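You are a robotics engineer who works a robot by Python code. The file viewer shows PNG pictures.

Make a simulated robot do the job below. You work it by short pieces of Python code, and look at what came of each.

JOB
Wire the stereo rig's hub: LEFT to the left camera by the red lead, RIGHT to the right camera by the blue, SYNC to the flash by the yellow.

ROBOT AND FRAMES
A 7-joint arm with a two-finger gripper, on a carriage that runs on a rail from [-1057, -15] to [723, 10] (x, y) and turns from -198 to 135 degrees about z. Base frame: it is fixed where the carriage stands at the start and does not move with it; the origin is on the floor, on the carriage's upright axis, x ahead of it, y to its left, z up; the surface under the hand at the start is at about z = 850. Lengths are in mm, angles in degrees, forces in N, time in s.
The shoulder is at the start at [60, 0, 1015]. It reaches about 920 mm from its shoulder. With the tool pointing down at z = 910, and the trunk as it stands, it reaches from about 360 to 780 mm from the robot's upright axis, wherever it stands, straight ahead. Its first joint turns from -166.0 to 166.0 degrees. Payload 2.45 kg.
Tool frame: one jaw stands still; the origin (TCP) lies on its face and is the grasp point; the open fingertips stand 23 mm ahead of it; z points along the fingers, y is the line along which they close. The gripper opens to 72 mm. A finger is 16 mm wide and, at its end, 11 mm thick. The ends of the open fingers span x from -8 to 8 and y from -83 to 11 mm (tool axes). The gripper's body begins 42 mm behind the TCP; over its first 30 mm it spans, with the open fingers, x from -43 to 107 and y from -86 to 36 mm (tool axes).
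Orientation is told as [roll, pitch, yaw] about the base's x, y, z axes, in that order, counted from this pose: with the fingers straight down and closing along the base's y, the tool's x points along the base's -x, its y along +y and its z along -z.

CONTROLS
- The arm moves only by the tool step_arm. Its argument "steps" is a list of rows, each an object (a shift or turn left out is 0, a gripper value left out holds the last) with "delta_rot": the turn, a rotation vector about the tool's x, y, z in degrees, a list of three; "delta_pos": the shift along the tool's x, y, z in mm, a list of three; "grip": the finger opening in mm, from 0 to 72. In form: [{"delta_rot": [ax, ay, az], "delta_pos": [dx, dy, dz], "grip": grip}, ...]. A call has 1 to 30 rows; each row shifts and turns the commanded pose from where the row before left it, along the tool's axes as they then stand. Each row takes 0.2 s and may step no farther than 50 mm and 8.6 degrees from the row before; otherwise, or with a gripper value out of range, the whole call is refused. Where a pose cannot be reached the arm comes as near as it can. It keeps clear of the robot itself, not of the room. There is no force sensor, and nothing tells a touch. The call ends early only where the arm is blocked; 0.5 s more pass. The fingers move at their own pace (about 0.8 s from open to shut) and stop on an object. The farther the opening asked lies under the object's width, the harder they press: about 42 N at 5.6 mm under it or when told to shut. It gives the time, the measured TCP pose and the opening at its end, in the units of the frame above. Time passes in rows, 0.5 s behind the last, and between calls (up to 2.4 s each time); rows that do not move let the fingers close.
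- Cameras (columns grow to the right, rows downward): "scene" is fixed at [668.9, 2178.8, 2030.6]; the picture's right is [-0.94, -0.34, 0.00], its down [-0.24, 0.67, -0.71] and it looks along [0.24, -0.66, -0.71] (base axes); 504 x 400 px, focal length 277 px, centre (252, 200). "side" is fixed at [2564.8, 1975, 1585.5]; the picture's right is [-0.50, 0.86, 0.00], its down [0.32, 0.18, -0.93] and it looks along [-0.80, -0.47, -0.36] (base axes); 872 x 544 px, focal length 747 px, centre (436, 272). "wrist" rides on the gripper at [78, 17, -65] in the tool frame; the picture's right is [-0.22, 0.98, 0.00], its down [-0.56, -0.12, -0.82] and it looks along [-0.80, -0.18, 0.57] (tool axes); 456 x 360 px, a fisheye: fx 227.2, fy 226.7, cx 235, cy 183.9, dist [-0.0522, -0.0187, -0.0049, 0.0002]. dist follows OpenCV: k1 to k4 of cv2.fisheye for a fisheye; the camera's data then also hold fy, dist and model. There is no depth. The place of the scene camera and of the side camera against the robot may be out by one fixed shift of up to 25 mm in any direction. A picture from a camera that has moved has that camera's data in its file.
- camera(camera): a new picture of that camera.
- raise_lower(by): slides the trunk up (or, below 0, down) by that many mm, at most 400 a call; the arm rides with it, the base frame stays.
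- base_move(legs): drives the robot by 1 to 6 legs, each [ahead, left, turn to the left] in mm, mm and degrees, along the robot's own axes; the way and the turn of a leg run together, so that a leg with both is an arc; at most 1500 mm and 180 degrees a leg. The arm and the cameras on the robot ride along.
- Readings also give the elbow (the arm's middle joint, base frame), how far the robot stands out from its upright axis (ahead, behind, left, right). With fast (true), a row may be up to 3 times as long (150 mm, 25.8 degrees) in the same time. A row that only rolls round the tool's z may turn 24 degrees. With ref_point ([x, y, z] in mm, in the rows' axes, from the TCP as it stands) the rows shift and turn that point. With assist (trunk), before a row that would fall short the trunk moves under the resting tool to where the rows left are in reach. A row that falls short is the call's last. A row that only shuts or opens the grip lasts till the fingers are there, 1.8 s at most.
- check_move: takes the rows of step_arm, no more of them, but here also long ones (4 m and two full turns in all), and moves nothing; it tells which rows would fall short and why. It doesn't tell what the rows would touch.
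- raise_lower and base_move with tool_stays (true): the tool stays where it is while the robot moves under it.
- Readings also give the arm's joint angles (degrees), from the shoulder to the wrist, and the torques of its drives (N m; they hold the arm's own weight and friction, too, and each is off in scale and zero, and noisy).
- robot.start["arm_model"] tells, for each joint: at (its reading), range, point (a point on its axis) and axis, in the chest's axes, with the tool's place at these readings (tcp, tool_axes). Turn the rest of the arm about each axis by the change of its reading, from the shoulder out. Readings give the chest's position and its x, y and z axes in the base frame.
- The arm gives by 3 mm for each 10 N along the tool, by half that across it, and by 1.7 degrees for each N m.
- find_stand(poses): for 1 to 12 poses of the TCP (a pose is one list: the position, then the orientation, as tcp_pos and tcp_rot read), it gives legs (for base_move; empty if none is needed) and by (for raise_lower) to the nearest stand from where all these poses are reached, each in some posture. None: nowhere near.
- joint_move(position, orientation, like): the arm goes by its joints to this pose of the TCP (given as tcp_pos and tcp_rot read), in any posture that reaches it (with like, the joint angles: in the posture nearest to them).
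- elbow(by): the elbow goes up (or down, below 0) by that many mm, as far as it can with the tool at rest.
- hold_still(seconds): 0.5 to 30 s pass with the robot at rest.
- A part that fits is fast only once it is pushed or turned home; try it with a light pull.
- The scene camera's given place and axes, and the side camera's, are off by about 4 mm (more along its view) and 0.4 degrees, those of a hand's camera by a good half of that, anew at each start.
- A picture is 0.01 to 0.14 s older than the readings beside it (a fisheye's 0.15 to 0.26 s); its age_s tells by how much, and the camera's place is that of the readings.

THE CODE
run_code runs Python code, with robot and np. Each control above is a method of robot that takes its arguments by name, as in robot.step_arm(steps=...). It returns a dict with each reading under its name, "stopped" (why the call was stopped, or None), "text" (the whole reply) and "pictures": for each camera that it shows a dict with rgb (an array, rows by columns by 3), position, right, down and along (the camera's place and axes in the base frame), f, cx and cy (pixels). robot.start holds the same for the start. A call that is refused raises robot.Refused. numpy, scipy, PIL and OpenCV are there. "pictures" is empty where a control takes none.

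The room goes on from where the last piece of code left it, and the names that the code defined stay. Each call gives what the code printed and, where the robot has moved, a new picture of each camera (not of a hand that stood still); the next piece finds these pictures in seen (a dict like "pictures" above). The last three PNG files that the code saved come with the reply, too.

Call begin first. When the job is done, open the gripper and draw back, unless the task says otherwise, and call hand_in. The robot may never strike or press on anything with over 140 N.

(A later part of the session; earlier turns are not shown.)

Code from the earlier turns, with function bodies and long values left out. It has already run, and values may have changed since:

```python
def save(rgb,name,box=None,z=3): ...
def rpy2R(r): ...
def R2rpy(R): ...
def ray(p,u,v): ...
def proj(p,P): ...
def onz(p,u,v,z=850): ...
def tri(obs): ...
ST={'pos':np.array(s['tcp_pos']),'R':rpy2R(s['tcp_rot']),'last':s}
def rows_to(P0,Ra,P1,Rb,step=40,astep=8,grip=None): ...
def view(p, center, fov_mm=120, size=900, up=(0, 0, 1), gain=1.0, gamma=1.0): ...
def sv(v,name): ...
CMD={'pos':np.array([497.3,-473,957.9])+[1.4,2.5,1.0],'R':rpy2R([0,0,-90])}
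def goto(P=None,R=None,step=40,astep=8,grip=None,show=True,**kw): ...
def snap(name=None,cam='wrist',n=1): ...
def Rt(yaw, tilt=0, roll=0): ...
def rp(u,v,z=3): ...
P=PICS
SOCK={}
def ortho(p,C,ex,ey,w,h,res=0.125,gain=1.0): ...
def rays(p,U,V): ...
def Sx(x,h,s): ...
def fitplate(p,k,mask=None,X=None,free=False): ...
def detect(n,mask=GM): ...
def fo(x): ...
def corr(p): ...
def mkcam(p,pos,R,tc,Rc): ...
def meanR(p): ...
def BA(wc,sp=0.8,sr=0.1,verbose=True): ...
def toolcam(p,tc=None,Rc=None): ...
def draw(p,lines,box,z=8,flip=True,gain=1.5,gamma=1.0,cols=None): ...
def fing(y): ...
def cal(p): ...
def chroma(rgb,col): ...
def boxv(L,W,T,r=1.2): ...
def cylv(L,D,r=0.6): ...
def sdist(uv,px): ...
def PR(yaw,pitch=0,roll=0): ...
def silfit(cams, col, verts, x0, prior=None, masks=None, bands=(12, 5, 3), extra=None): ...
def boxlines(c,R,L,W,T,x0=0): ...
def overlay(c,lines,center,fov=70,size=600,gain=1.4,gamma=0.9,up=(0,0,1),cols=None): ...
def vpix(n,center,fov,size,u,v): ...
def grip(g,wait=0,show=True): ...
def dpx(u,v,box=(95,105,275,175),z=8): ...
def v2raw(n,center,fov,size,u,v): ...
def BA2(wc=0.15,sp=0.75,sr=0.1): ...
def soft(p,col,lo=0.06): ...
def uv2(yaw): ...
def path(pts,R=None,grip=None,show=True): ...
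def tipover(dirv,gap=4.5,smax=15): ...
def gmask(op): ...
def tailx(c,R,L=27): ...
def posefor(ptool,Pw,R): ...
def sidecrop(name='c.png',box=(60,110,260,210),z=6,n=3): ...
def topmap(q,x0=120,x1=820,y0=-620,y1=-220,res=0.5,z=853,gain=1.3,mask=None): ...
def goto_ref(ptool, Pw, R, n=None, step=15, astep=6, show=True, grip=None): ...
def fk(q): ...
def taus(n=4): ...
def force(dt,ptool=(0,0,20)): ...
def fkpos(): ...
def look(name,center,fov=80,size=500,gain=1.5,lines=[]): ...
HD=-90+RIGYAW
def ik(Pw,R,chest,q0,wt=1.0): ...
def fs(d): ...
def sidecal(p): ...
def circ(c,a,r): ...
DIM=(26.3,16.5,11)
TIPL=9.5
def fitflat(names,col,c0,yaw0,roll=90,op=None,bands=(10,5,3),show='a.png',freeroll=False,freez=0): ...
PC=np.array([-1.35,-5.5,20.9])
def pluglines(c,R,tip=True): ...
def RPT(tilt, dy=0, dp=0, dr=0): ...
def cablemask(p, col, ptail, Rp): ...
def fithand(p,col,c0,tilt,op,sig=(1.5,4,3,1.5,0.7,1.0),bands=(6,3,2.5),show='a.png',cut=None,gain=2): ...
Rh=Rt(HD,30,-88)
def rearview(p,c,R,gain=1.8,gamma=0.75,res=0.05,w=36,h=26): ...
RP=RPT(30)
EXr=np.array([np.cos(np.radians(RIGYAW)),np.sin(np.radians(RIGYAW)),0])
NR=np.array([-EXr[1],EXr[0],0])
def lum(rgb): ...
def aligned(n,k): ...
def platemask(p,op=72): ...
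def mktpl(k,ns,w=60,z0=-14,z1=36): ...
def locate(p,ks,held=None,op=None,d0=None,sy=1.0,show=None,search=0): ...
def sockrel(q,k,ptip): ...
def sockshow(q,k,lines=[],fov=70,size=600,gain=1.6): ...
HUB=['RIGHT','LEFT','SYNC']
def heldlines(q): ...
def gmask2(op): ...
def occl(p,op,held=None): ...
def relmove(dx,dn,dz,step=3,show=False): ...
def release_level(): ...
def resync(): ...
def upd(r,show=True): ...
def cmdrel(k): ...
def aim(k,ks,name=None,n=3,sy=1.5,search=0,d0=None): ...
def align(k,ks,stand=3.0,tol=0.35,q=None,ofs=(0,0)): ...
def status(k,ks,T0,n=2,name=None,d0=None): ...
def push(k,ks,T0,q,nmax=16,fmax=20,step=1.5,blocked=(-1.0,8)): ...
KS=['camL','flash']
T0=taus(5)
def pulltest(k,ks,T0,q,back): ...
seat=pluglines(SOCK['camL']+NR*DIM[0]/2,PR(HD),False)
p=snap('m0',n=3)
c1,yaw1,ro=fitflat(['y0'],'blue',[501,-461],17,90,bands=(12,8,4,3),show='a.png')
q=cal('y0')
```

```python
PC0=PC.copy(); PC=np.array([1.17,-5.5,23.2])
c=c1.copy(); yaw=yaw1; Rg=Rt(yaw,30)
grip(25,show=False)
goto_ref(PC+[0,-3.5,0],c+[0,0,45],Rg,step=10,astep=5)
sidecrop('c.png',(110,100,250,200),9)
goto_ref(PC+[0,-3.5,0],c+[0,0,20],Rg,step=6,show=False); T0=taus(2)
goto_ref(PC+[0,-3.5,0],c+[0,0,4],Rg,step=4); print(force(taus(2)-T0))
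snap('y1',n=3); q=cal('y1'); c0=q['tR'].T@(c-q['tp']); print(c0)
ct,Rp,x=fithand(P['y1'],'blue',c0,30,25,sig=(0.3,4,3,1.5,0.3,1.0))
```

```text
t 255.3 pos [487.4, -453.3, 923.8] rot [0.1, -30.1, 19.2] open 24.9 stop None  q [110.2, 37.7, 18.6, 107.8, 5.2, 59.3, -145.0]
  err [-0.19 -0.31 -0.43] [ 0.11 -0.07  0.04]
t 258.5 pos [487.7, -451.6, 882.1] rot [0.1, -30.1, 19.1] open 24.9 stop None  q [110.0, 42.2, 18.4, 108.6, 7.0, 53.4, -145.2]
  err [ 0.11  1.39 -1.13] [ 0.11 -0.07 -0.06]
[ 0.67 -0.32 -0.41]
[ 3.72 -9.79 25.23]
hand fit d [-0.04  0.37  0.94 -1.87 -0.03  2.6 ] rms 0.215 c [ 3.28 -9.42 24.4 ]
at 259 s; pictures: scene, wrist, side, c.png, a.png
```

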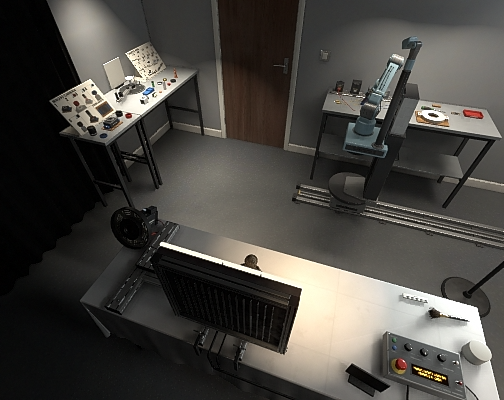

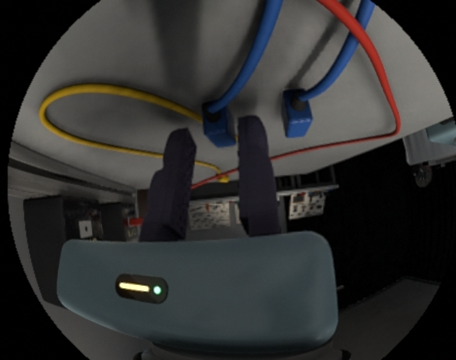

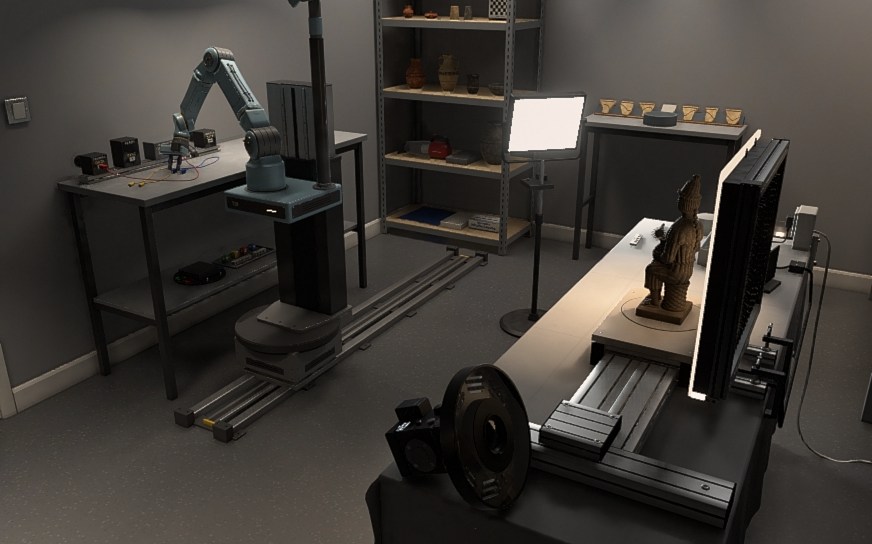

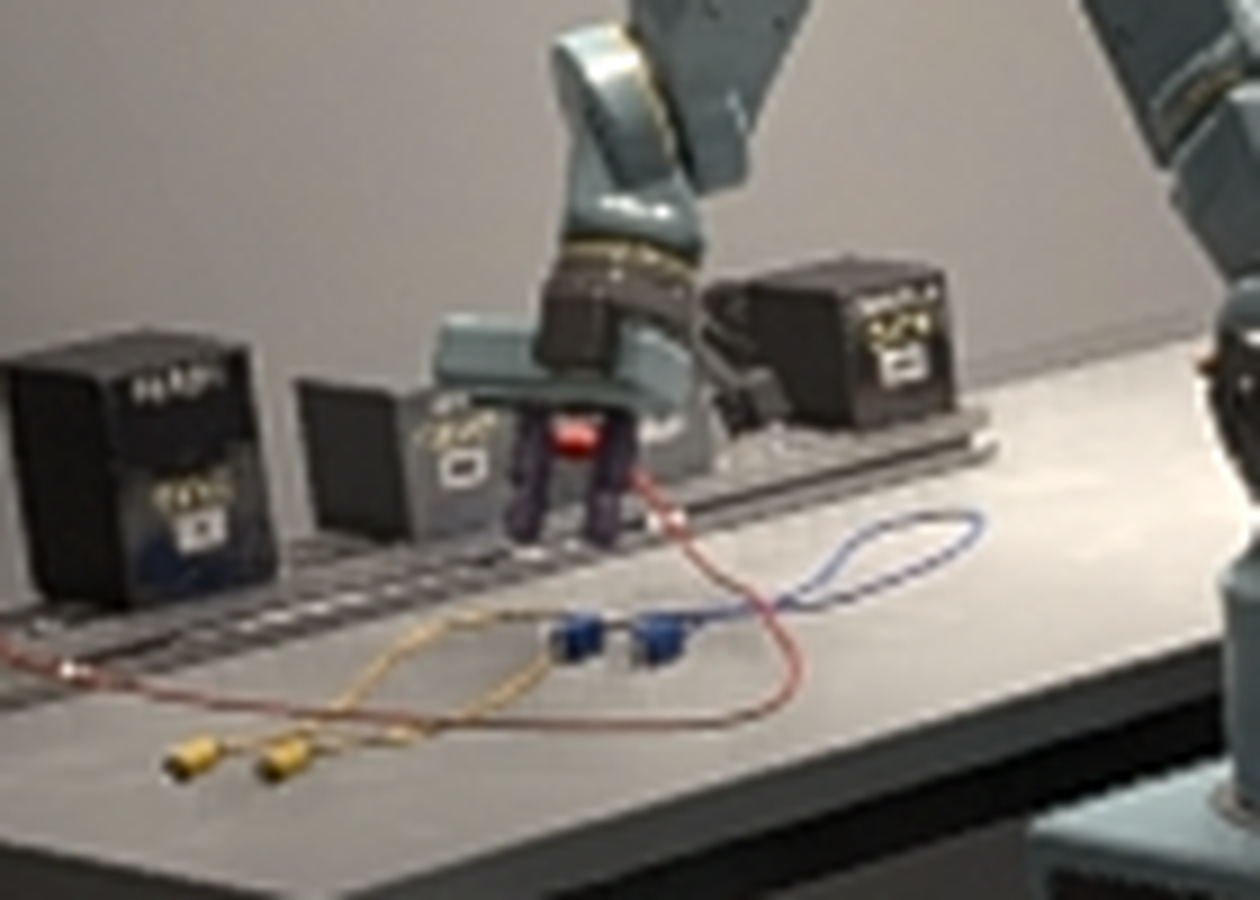

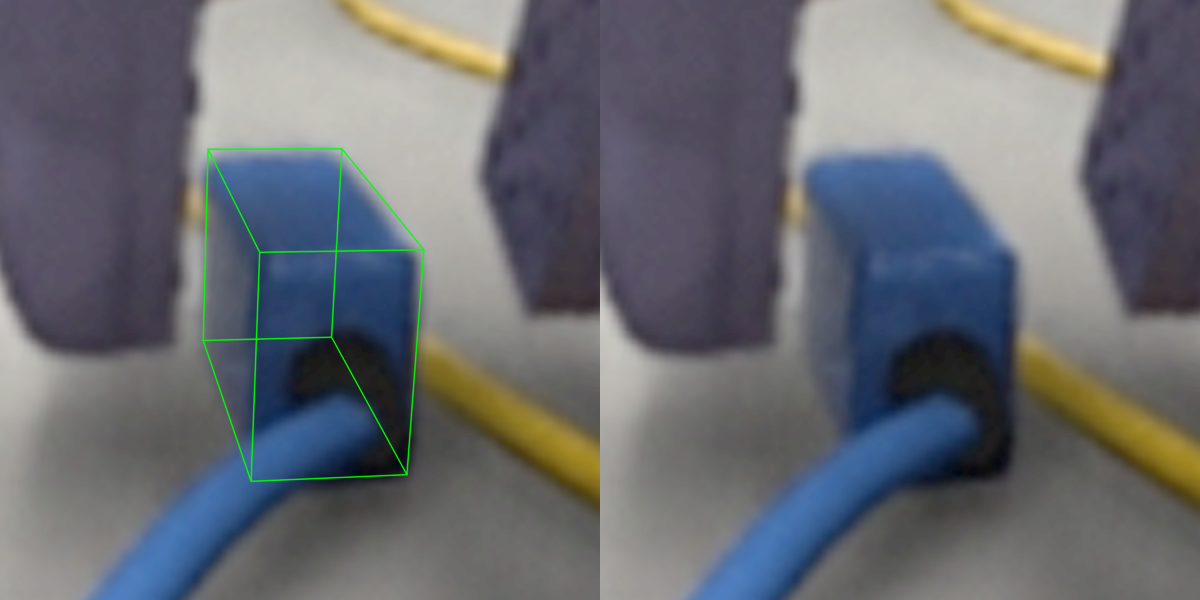

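```python
d=CMD['R']@(ct+[0,0.3,0]-(PC+[0,-1.0,0])); print(d)
goto(CMD['pos']+d,step=3)
snap('y2',n=3)
grip(0,3); snap('y3',n=3)
goto(CMD['pos']+[0,0,12],step=4)
goto_ref(PC,[495,-465,895],Rt(0,20),step=8,astep=4)
snap('y4',n=4)
sv(np.vstack([rearview(P['y2'],PC,RP,gain=2.2),rearview(P['y4'],PC,RP,gain=2.2)]),'a.png'); sidecrop('c.png',(110,100,250,200),9);
```

```text
[-0.3  -2.88 -2.09]
t 259.6 pos [487.8, -454.7, 879.5] rot [0.1, -30.1, 19.1] open 24.9 stop None  q [109.9, 42.7, 18.3, 108.2, 6.9, 53.4, -145.2]
  err [ 0.51  1.17 -1.64] [ 0.11 -0.07 -0.06]
t 261.0 pos [487.8, -454.6, 879.8] rot [0.1, -30.2, 19.1] open 11.0 stop None  q [110.0, 42.6, 18.3, 108.2, 6.9, 53.4, -145.2]
t 262.0 pos [488.4, -456.6, 892.5] rot [0.1, -30.1, 19.1] open 11.0 stop None  q [109.9, 41.4, 18.4, 107.9, 6.3, 55.1, -145.0]
  err [ 1.11 -0.73 -0.64] [ 0.11 -0.07 -0.06]
t 263.7 pos [490.5, -459.3, 917.5] rot [0.1, -20.3, 0.0] open 11.0 stop None  q [102.0, 33.6, 10.5, 113.0, 12.6, 43.9, -124.6]
  err [2.34 0.2  0.3 ] [ 0.09 -0.3   0.03]
at 264 s; pictures: scene, wrist, side, a.png, c.png
```

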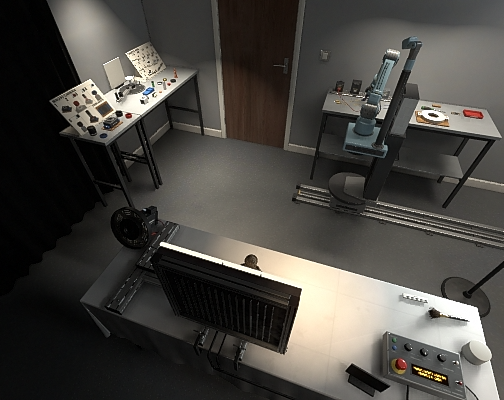

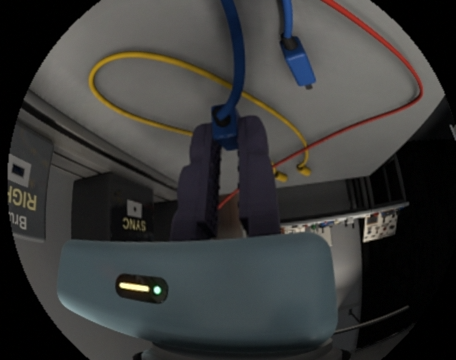

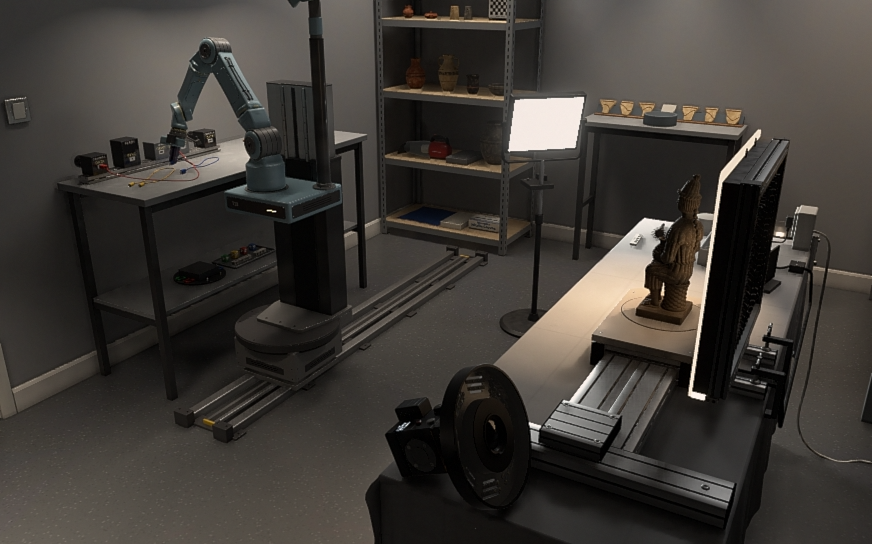

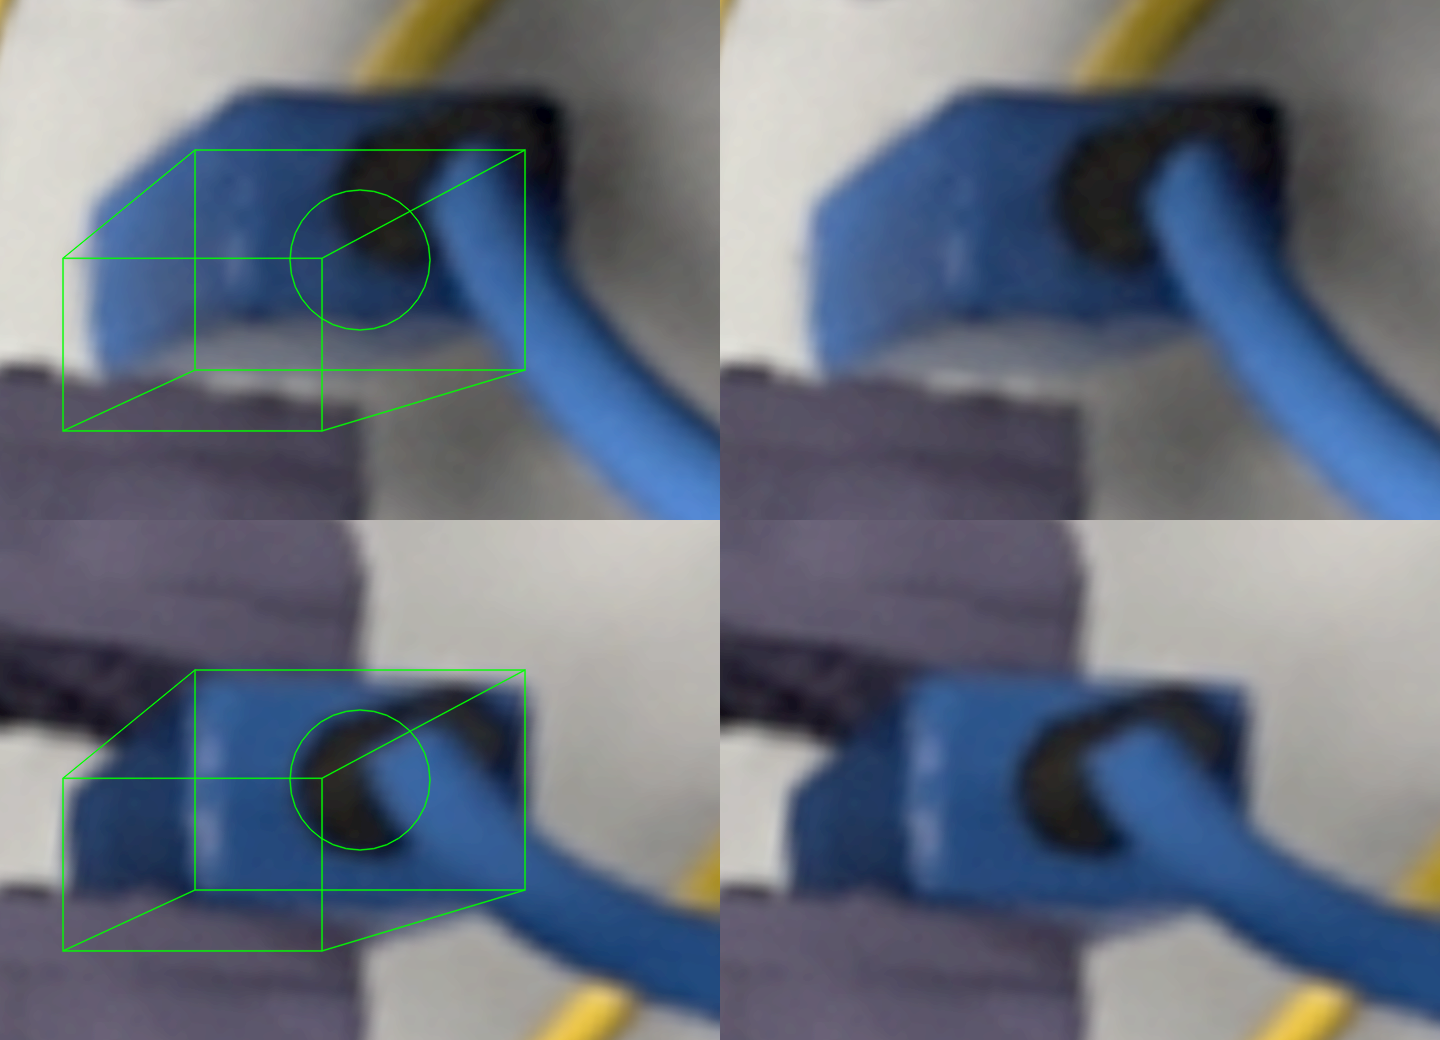

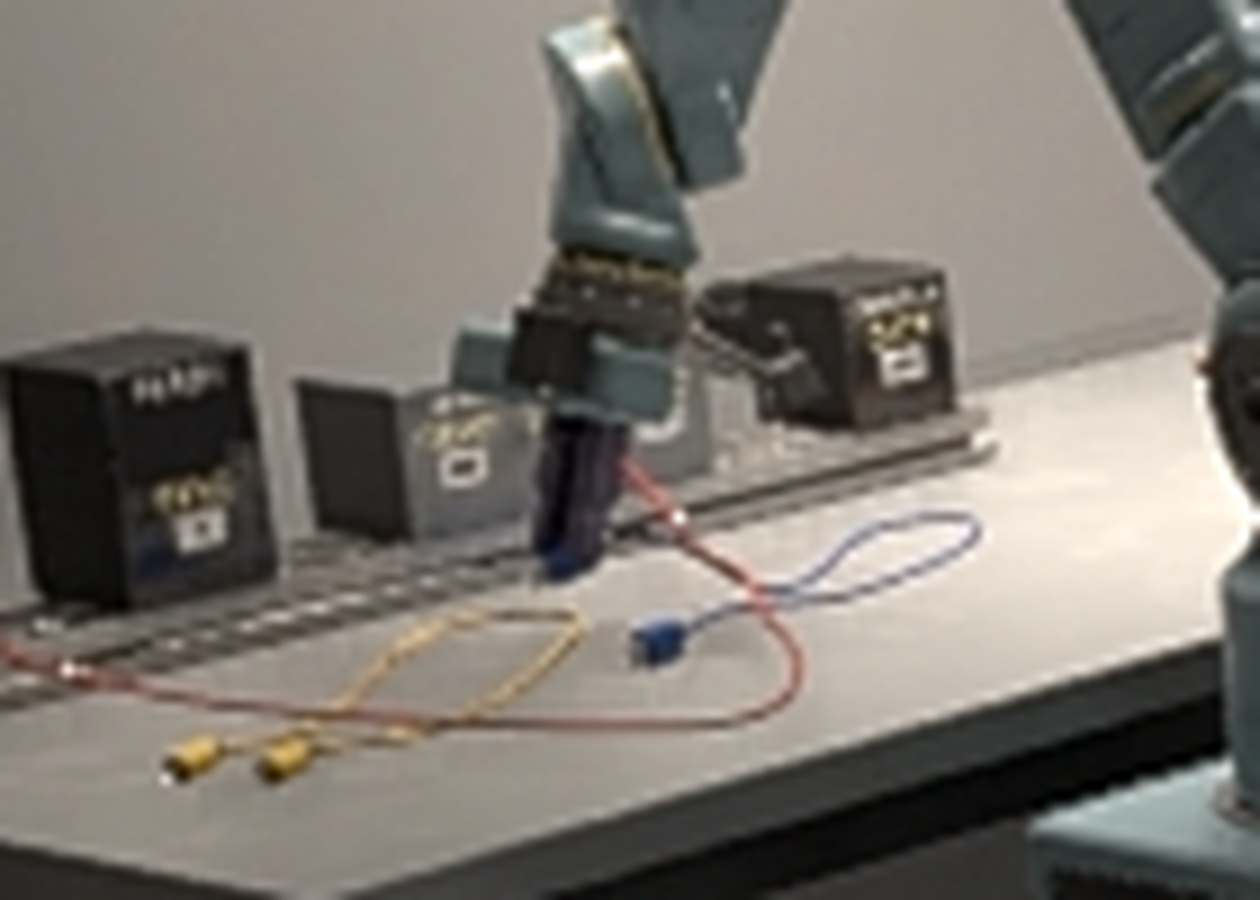

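```python
goto_ref(PC,[490,-480,925],Rt(-50,8),step=8,astep=6,show=False)
goto_ref(PC,[480,-500,945],Rt(HD,10,-35),step=8,astep=6,show=False)
PTIP=PC+RP[:,0]*(DIM[0]/2+TIPL)
goto_ref(PTIP,SOCK['RIGHT']+NR*35+EXr*15+[0,0,42],Rh,step=8)
p=snap('y5',n=6)
sv(np.vstack([rearview(P['y3'],PC,RP,gain=2.2),rearview(P['y5'],PC,RP),rearview(P['x5'],PC0-0.2*RP[:,1]-RP[:,0],RP)]),'a.png'); sidecrop('c.png',(110,100,250,200),9);
```

```text
t 270.7 pos [477.6, -522.9, 948.2] rot [-88.4, -0.9, -59.2] open 11.0 stop None  q [20.0, 94.0, -83.2, 112.9, -9.0, 18.2, 8.0]
  err [ 0.72  1.14 -1.11] [0.02 0.16 0.09]
at 271 s; pictures: scene, wrist, side, a.png, c.png
```

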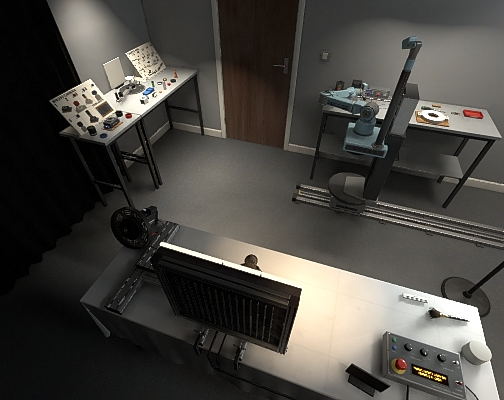

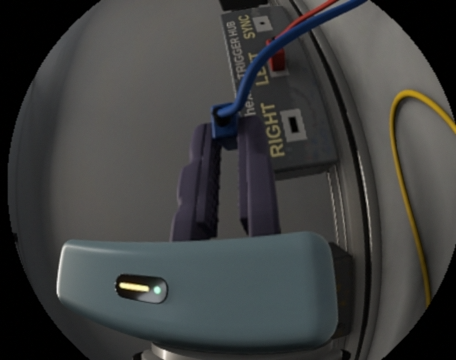

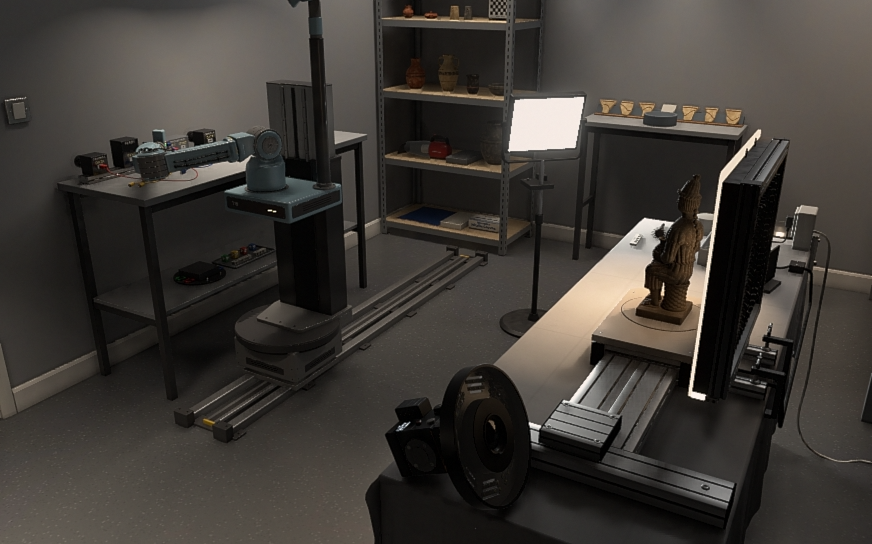

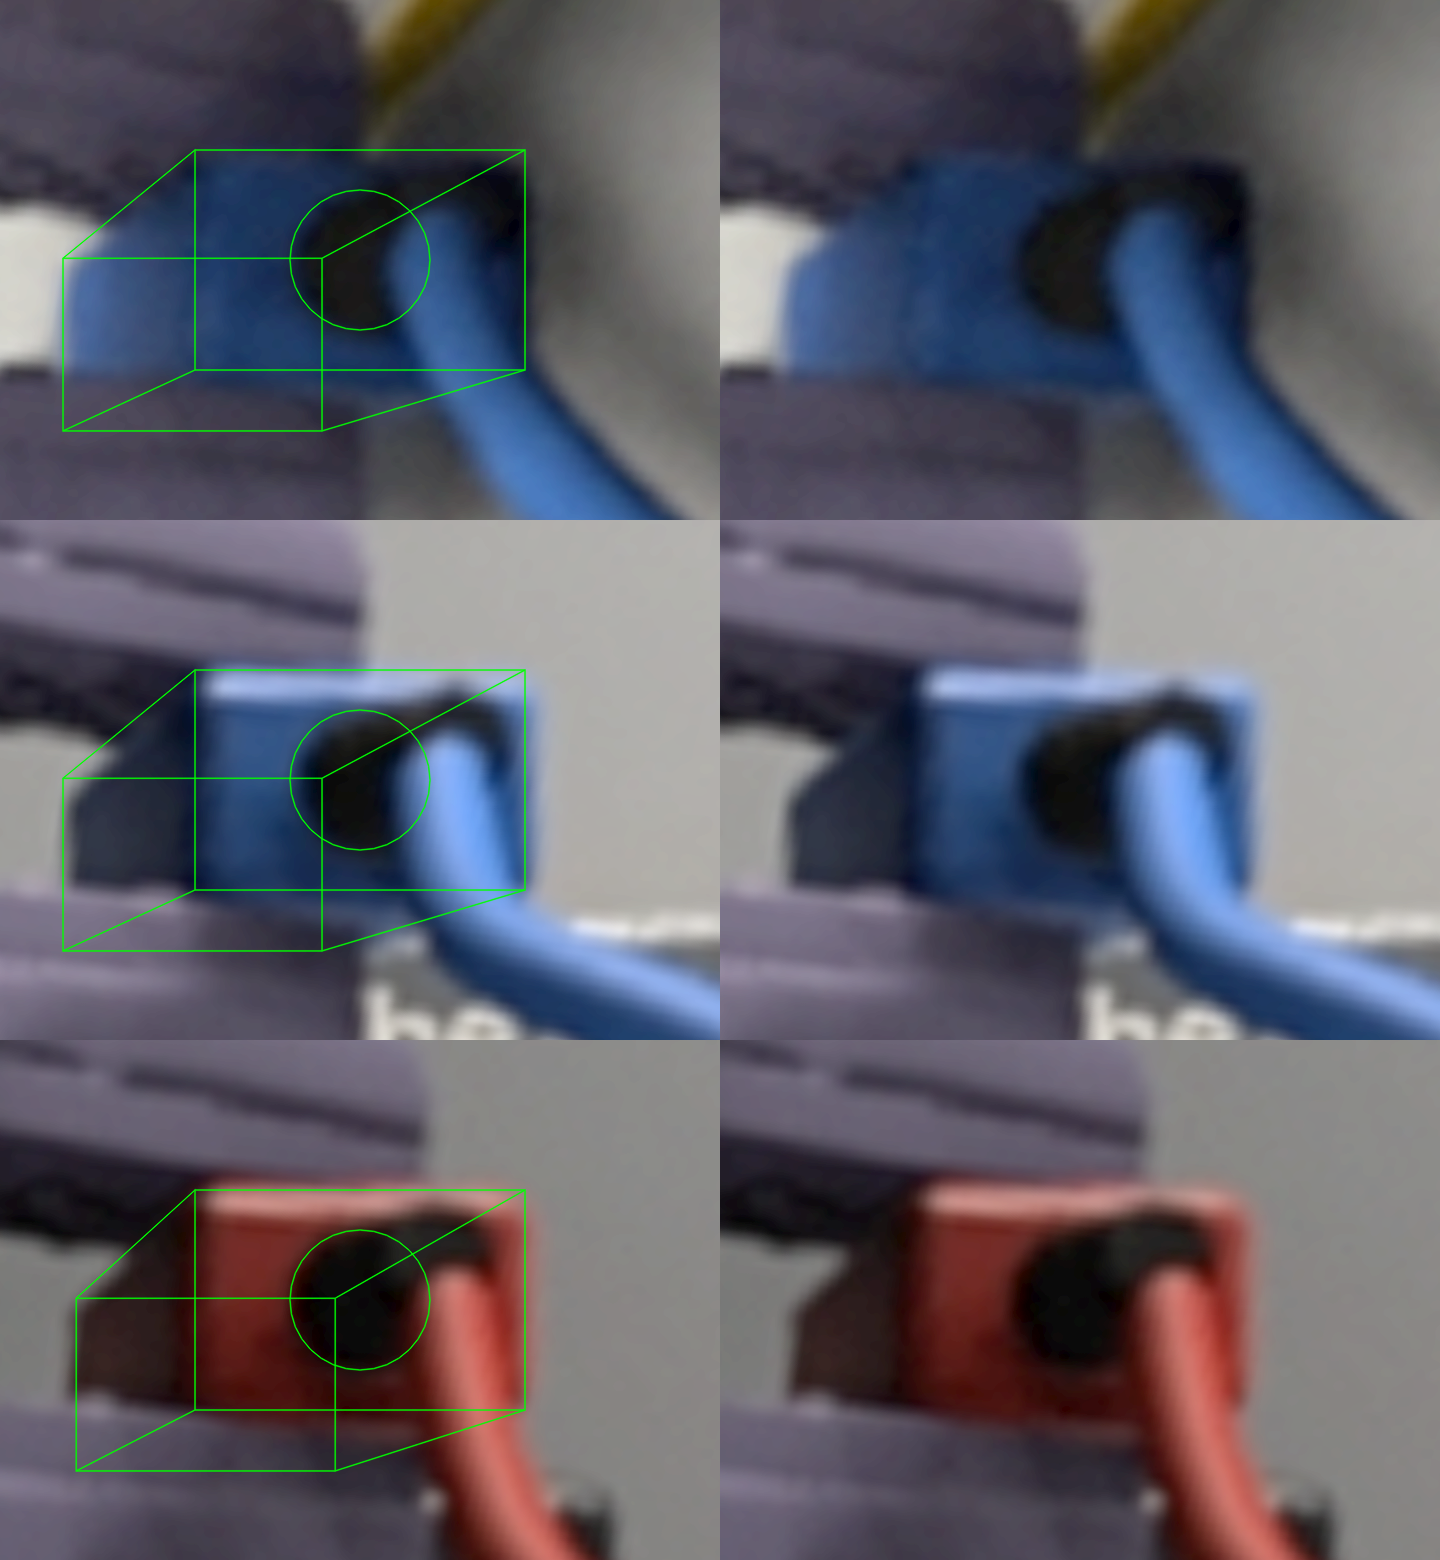

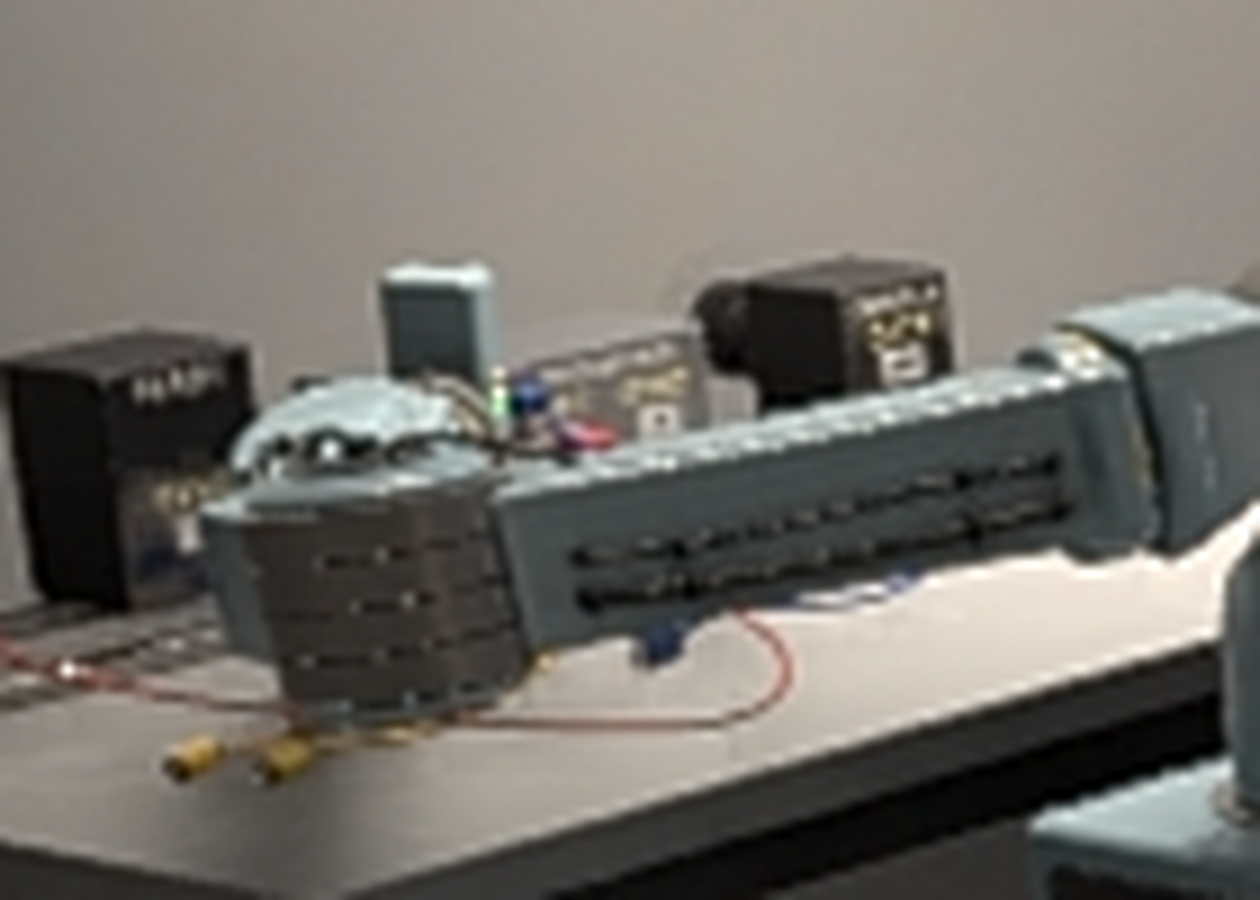

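```python
PCH=PC-0.5*RP[:,1]+1.3*RP[:,0]-0.3*RP[:,2]; PTIP=PCH+RP[:,0]*(DIM[0]/2+TIPL); HELD=boxv(*DIM)@RP.T+PCH
print(ST['last']['elbow'])
r=upd(robot.elbow(by=200)); print(r['text'])
print(ST['pos']-CMD['pos'])
sidecrop('c.png',(90,60,290,210),6);
```

```text
[829.5, -170.5, 983.4]
t 273.0 pos [477.0, -523.8, 947.8] rot [-88.3, -1.0, -59.2] open 11.0 stop None  q [21.6, 89.3, -75.0, 112.1, -39.8, 22.1, 36.8]
time_s: 273.0
tcp_pos: [477.0, -523.8, 947.8]
tcp_rot: [-88.3, -1.0, -59.2]
opening: 11.0
joint angles: [21.6, 89.3, -75.0, 112.1, -39.8, 22.1, 36.8]
joint torques: [0.2, -19.88, -9.91, 0.08, -0.4, 0.63, 0.08]
elbow: [823.5, -182.5, 1036.7]
trunk travel left (down, up): [-500.0, 90.0]
robot x, y, heading: [405.8, 9.0, -0.3]
stands out: [533.0, 1672.0, 219.0, 548.0]
chest position: [402.9, 7.0, 1042.2]
chest axes: [[1.0, -0.0062, 0.0], [0.0062, 1.0, 0.0], [0.0, 0.0, 1.0]]
[ 0.12  0.24 -1.51]
at 273 s; pictures: scene, wrist, side, c.png
```

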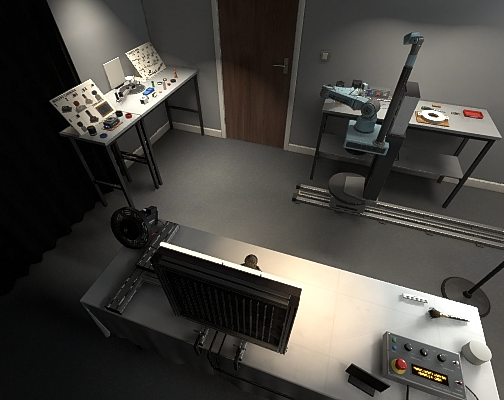

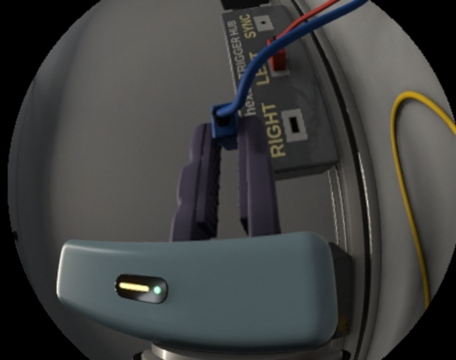

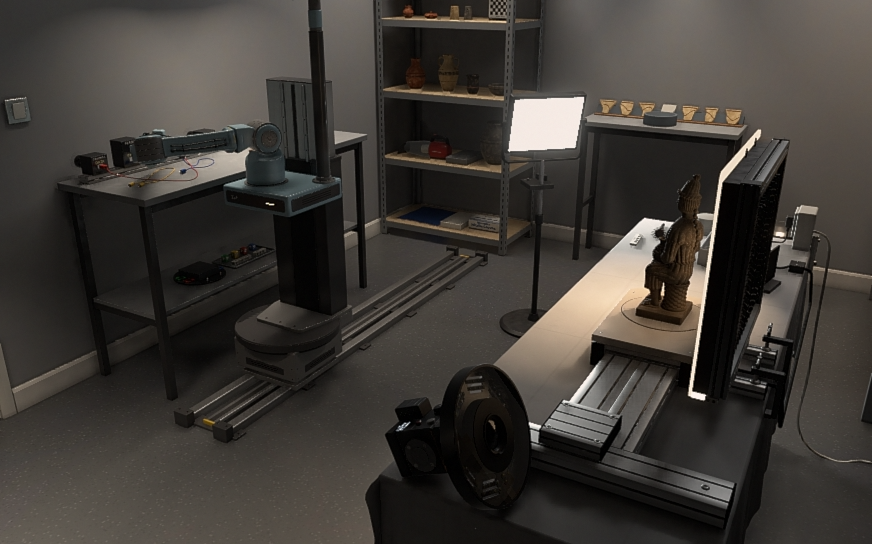

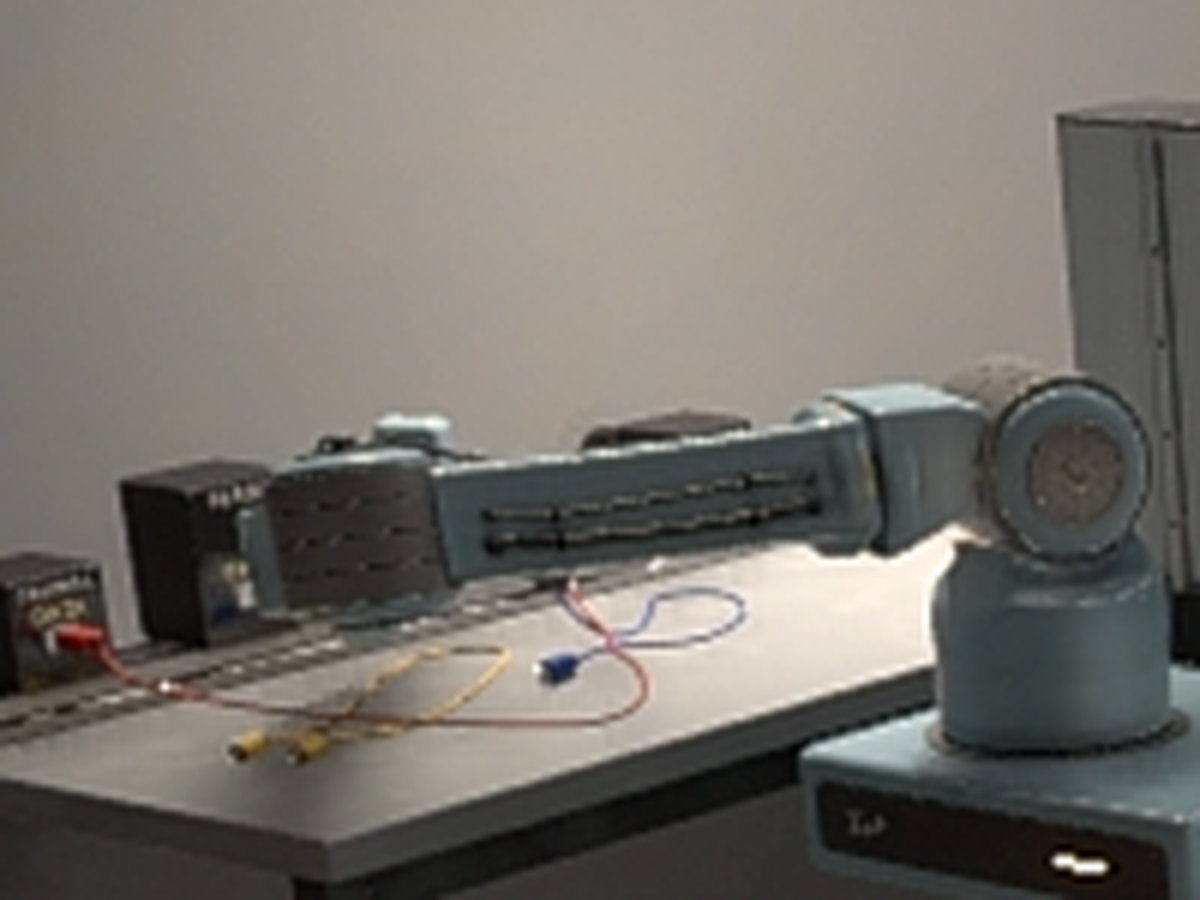

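```python
for i in range(4):
    r=upd(robot.elbow(by=float(1215-ST['last']['elbow'][2]))); print(r['elbow'],r['chest position'],ST['pos']-CMD['pos'])
    if r['elbow'][2]>1195: break
sidecrop('c.png',(90,60,290,210),6);
```

```text
t 274.9 pos [477.0, -523.8, 947.9] rot [-88.3, -1.0, -59.2] open 11.0 stop None  q [21.6, 89.3, -75.0, 112.1, -39.8, 22.1, 36.8]
[823.5, -182.5, 1036.7] [402.9, 7.0, 1042.2] [ 0.12  0.24 -1.41]
t 276.8 pos [477.0, -523.8, 947.9] rot [-88.3, -1.0, -59.2] open 11.0 stop None  q [21.6, 89.3, -75.0, 112.1, -39.8, 22.1, 36.8]
[823.5, -182.5, 1036.7] [402.9, 7.0, 1042.2] [ 0.12  0.24 -1.41]
t 278.8 pos [477.0, -523.8, 947.9] rot [-88.3, -1.0, -59.2] open 11.0 stop None  q [21.6, 89.3, -75.0, 112.1, -39.8, 22.1, 36.8]
[823.5, -182.5, 1036.7] [402.9, 7.0, 1042.2] [ 0.12  0.24 -1.41]
t 280.6 pos [477.0, -523.8, 947.9] rot [-88.3, -1.0, -59.2] open 11.0 stop None  q [21.6, 89.3, -75.0, 112.1, -39.8, 22.1, 36.8]
[823.5, -182.5, 1036.7] [402.9, 7.0, 1042.2] [ 0.12  0.24 -1.41]
at 281 s; pictures: scene, wrist, side, c.png
```

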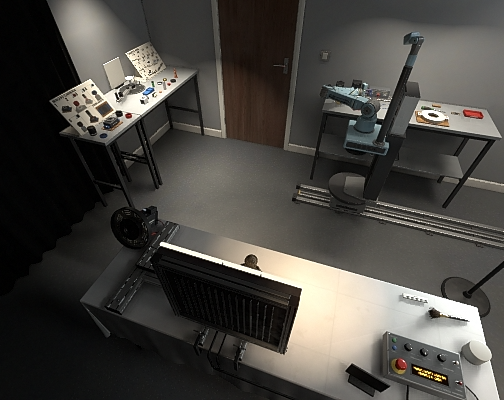

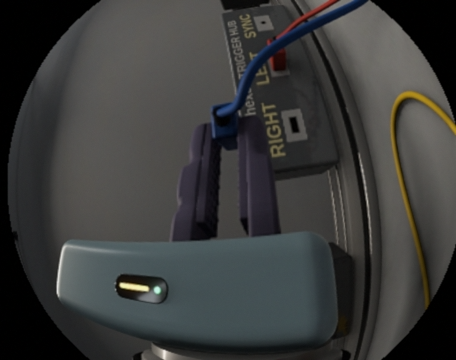

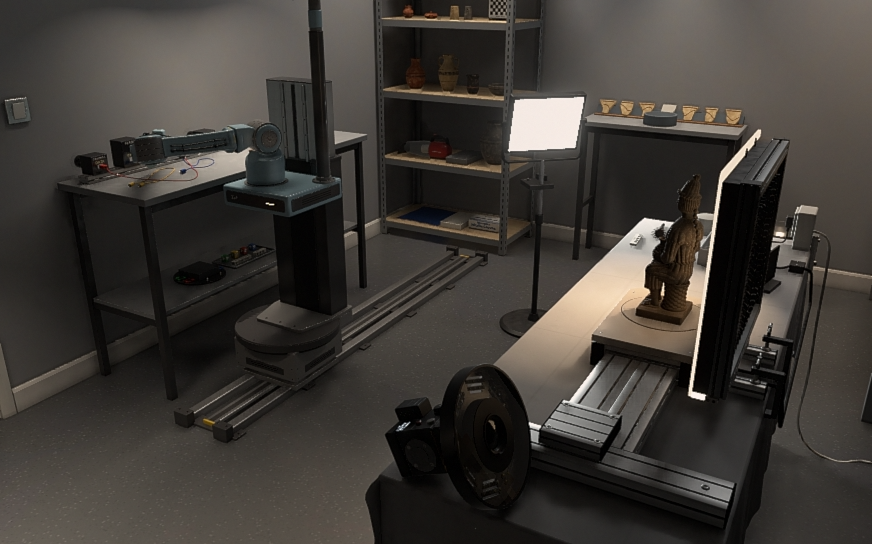

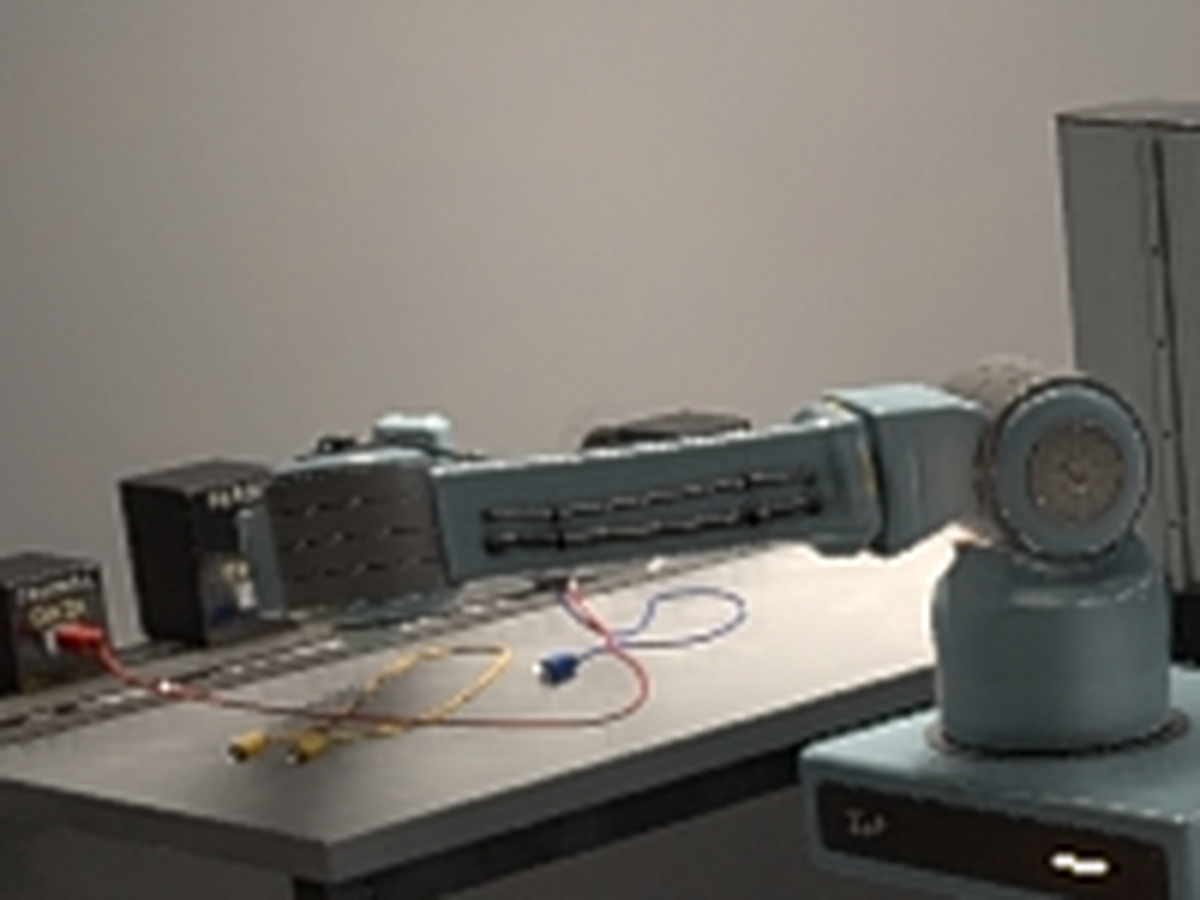

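```python
e,q=aim('RIGHT',HUB,sy=3,search=3)
relmove(5-e[0],14-e[1],22-e[2],step=6); T0=taus(3); print(ST['last']['elbow'])
for dz in(-8,-6,-4,-4):
    relmove(0,0,dz,step=3); F=force(taus(2)-T0,(0,0,-180)); print(F,ST['last']['elbow'],ST['pos']-CMD['pos'])
    if F[2]>6: break
t,R,Ps,As=fk(ST['last']['joint angles']); ch=np.array(ST['last']['chest position']); print(Ps[3:]+ch,As[5])
e,q=aim('RIGHT',HUB,'y6',sy=3,d0=q['d'])
sv(np.hstack([sockshow(q,'RIGHT',heldlines(q)),sockshow(q,'RIGHT',fov=190)]),'a.png'); sidecrop('c.png',(90,110,240,210),9);
```

```text
vis [15.36 35.99 41.16] vis-cmd [ 0.85  2.29 -0.52] d [0.41 2.05 0.73] rms 0.25 [3917, 2647, 4930]
[812.6, -204.1, 1023.8]
[ 0.45  0.14 -0.59] [813.1, -203.7, 1015.8] [ 0.4  -0.04 -0.15]
[ 0.17 -0.53 -0.61] [812.4, -199.4, 1013.3] [ 0.8   0.26 -0.95]
[ 0.41 -1.32 -0.69] [809.2, -204.9, 1009.5] [ 0.4  -0.14  0.45]
[ 0.08 -1.68 -0.98] [809.5, -201.0, 1008.6] [ 1.1  -0.04 -0.75]
[[ 812.68 -199.47 1006.75]
 [ 772.44 -296.96  973.57]
 [ 626.33 -451.09  914.52]
 [ 566.44 -487.28  912.34]] [-0.68  0.2  -0.71]
vis [ 5.89 13.58  0.66] vis-cmd [1.74 1.88 0.14] d [0.5  1.78 0.81] rms 0.24 [816, 3202, 4330]
at 289 s; pictures: scene, wrist, side, a.png, c.png
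```

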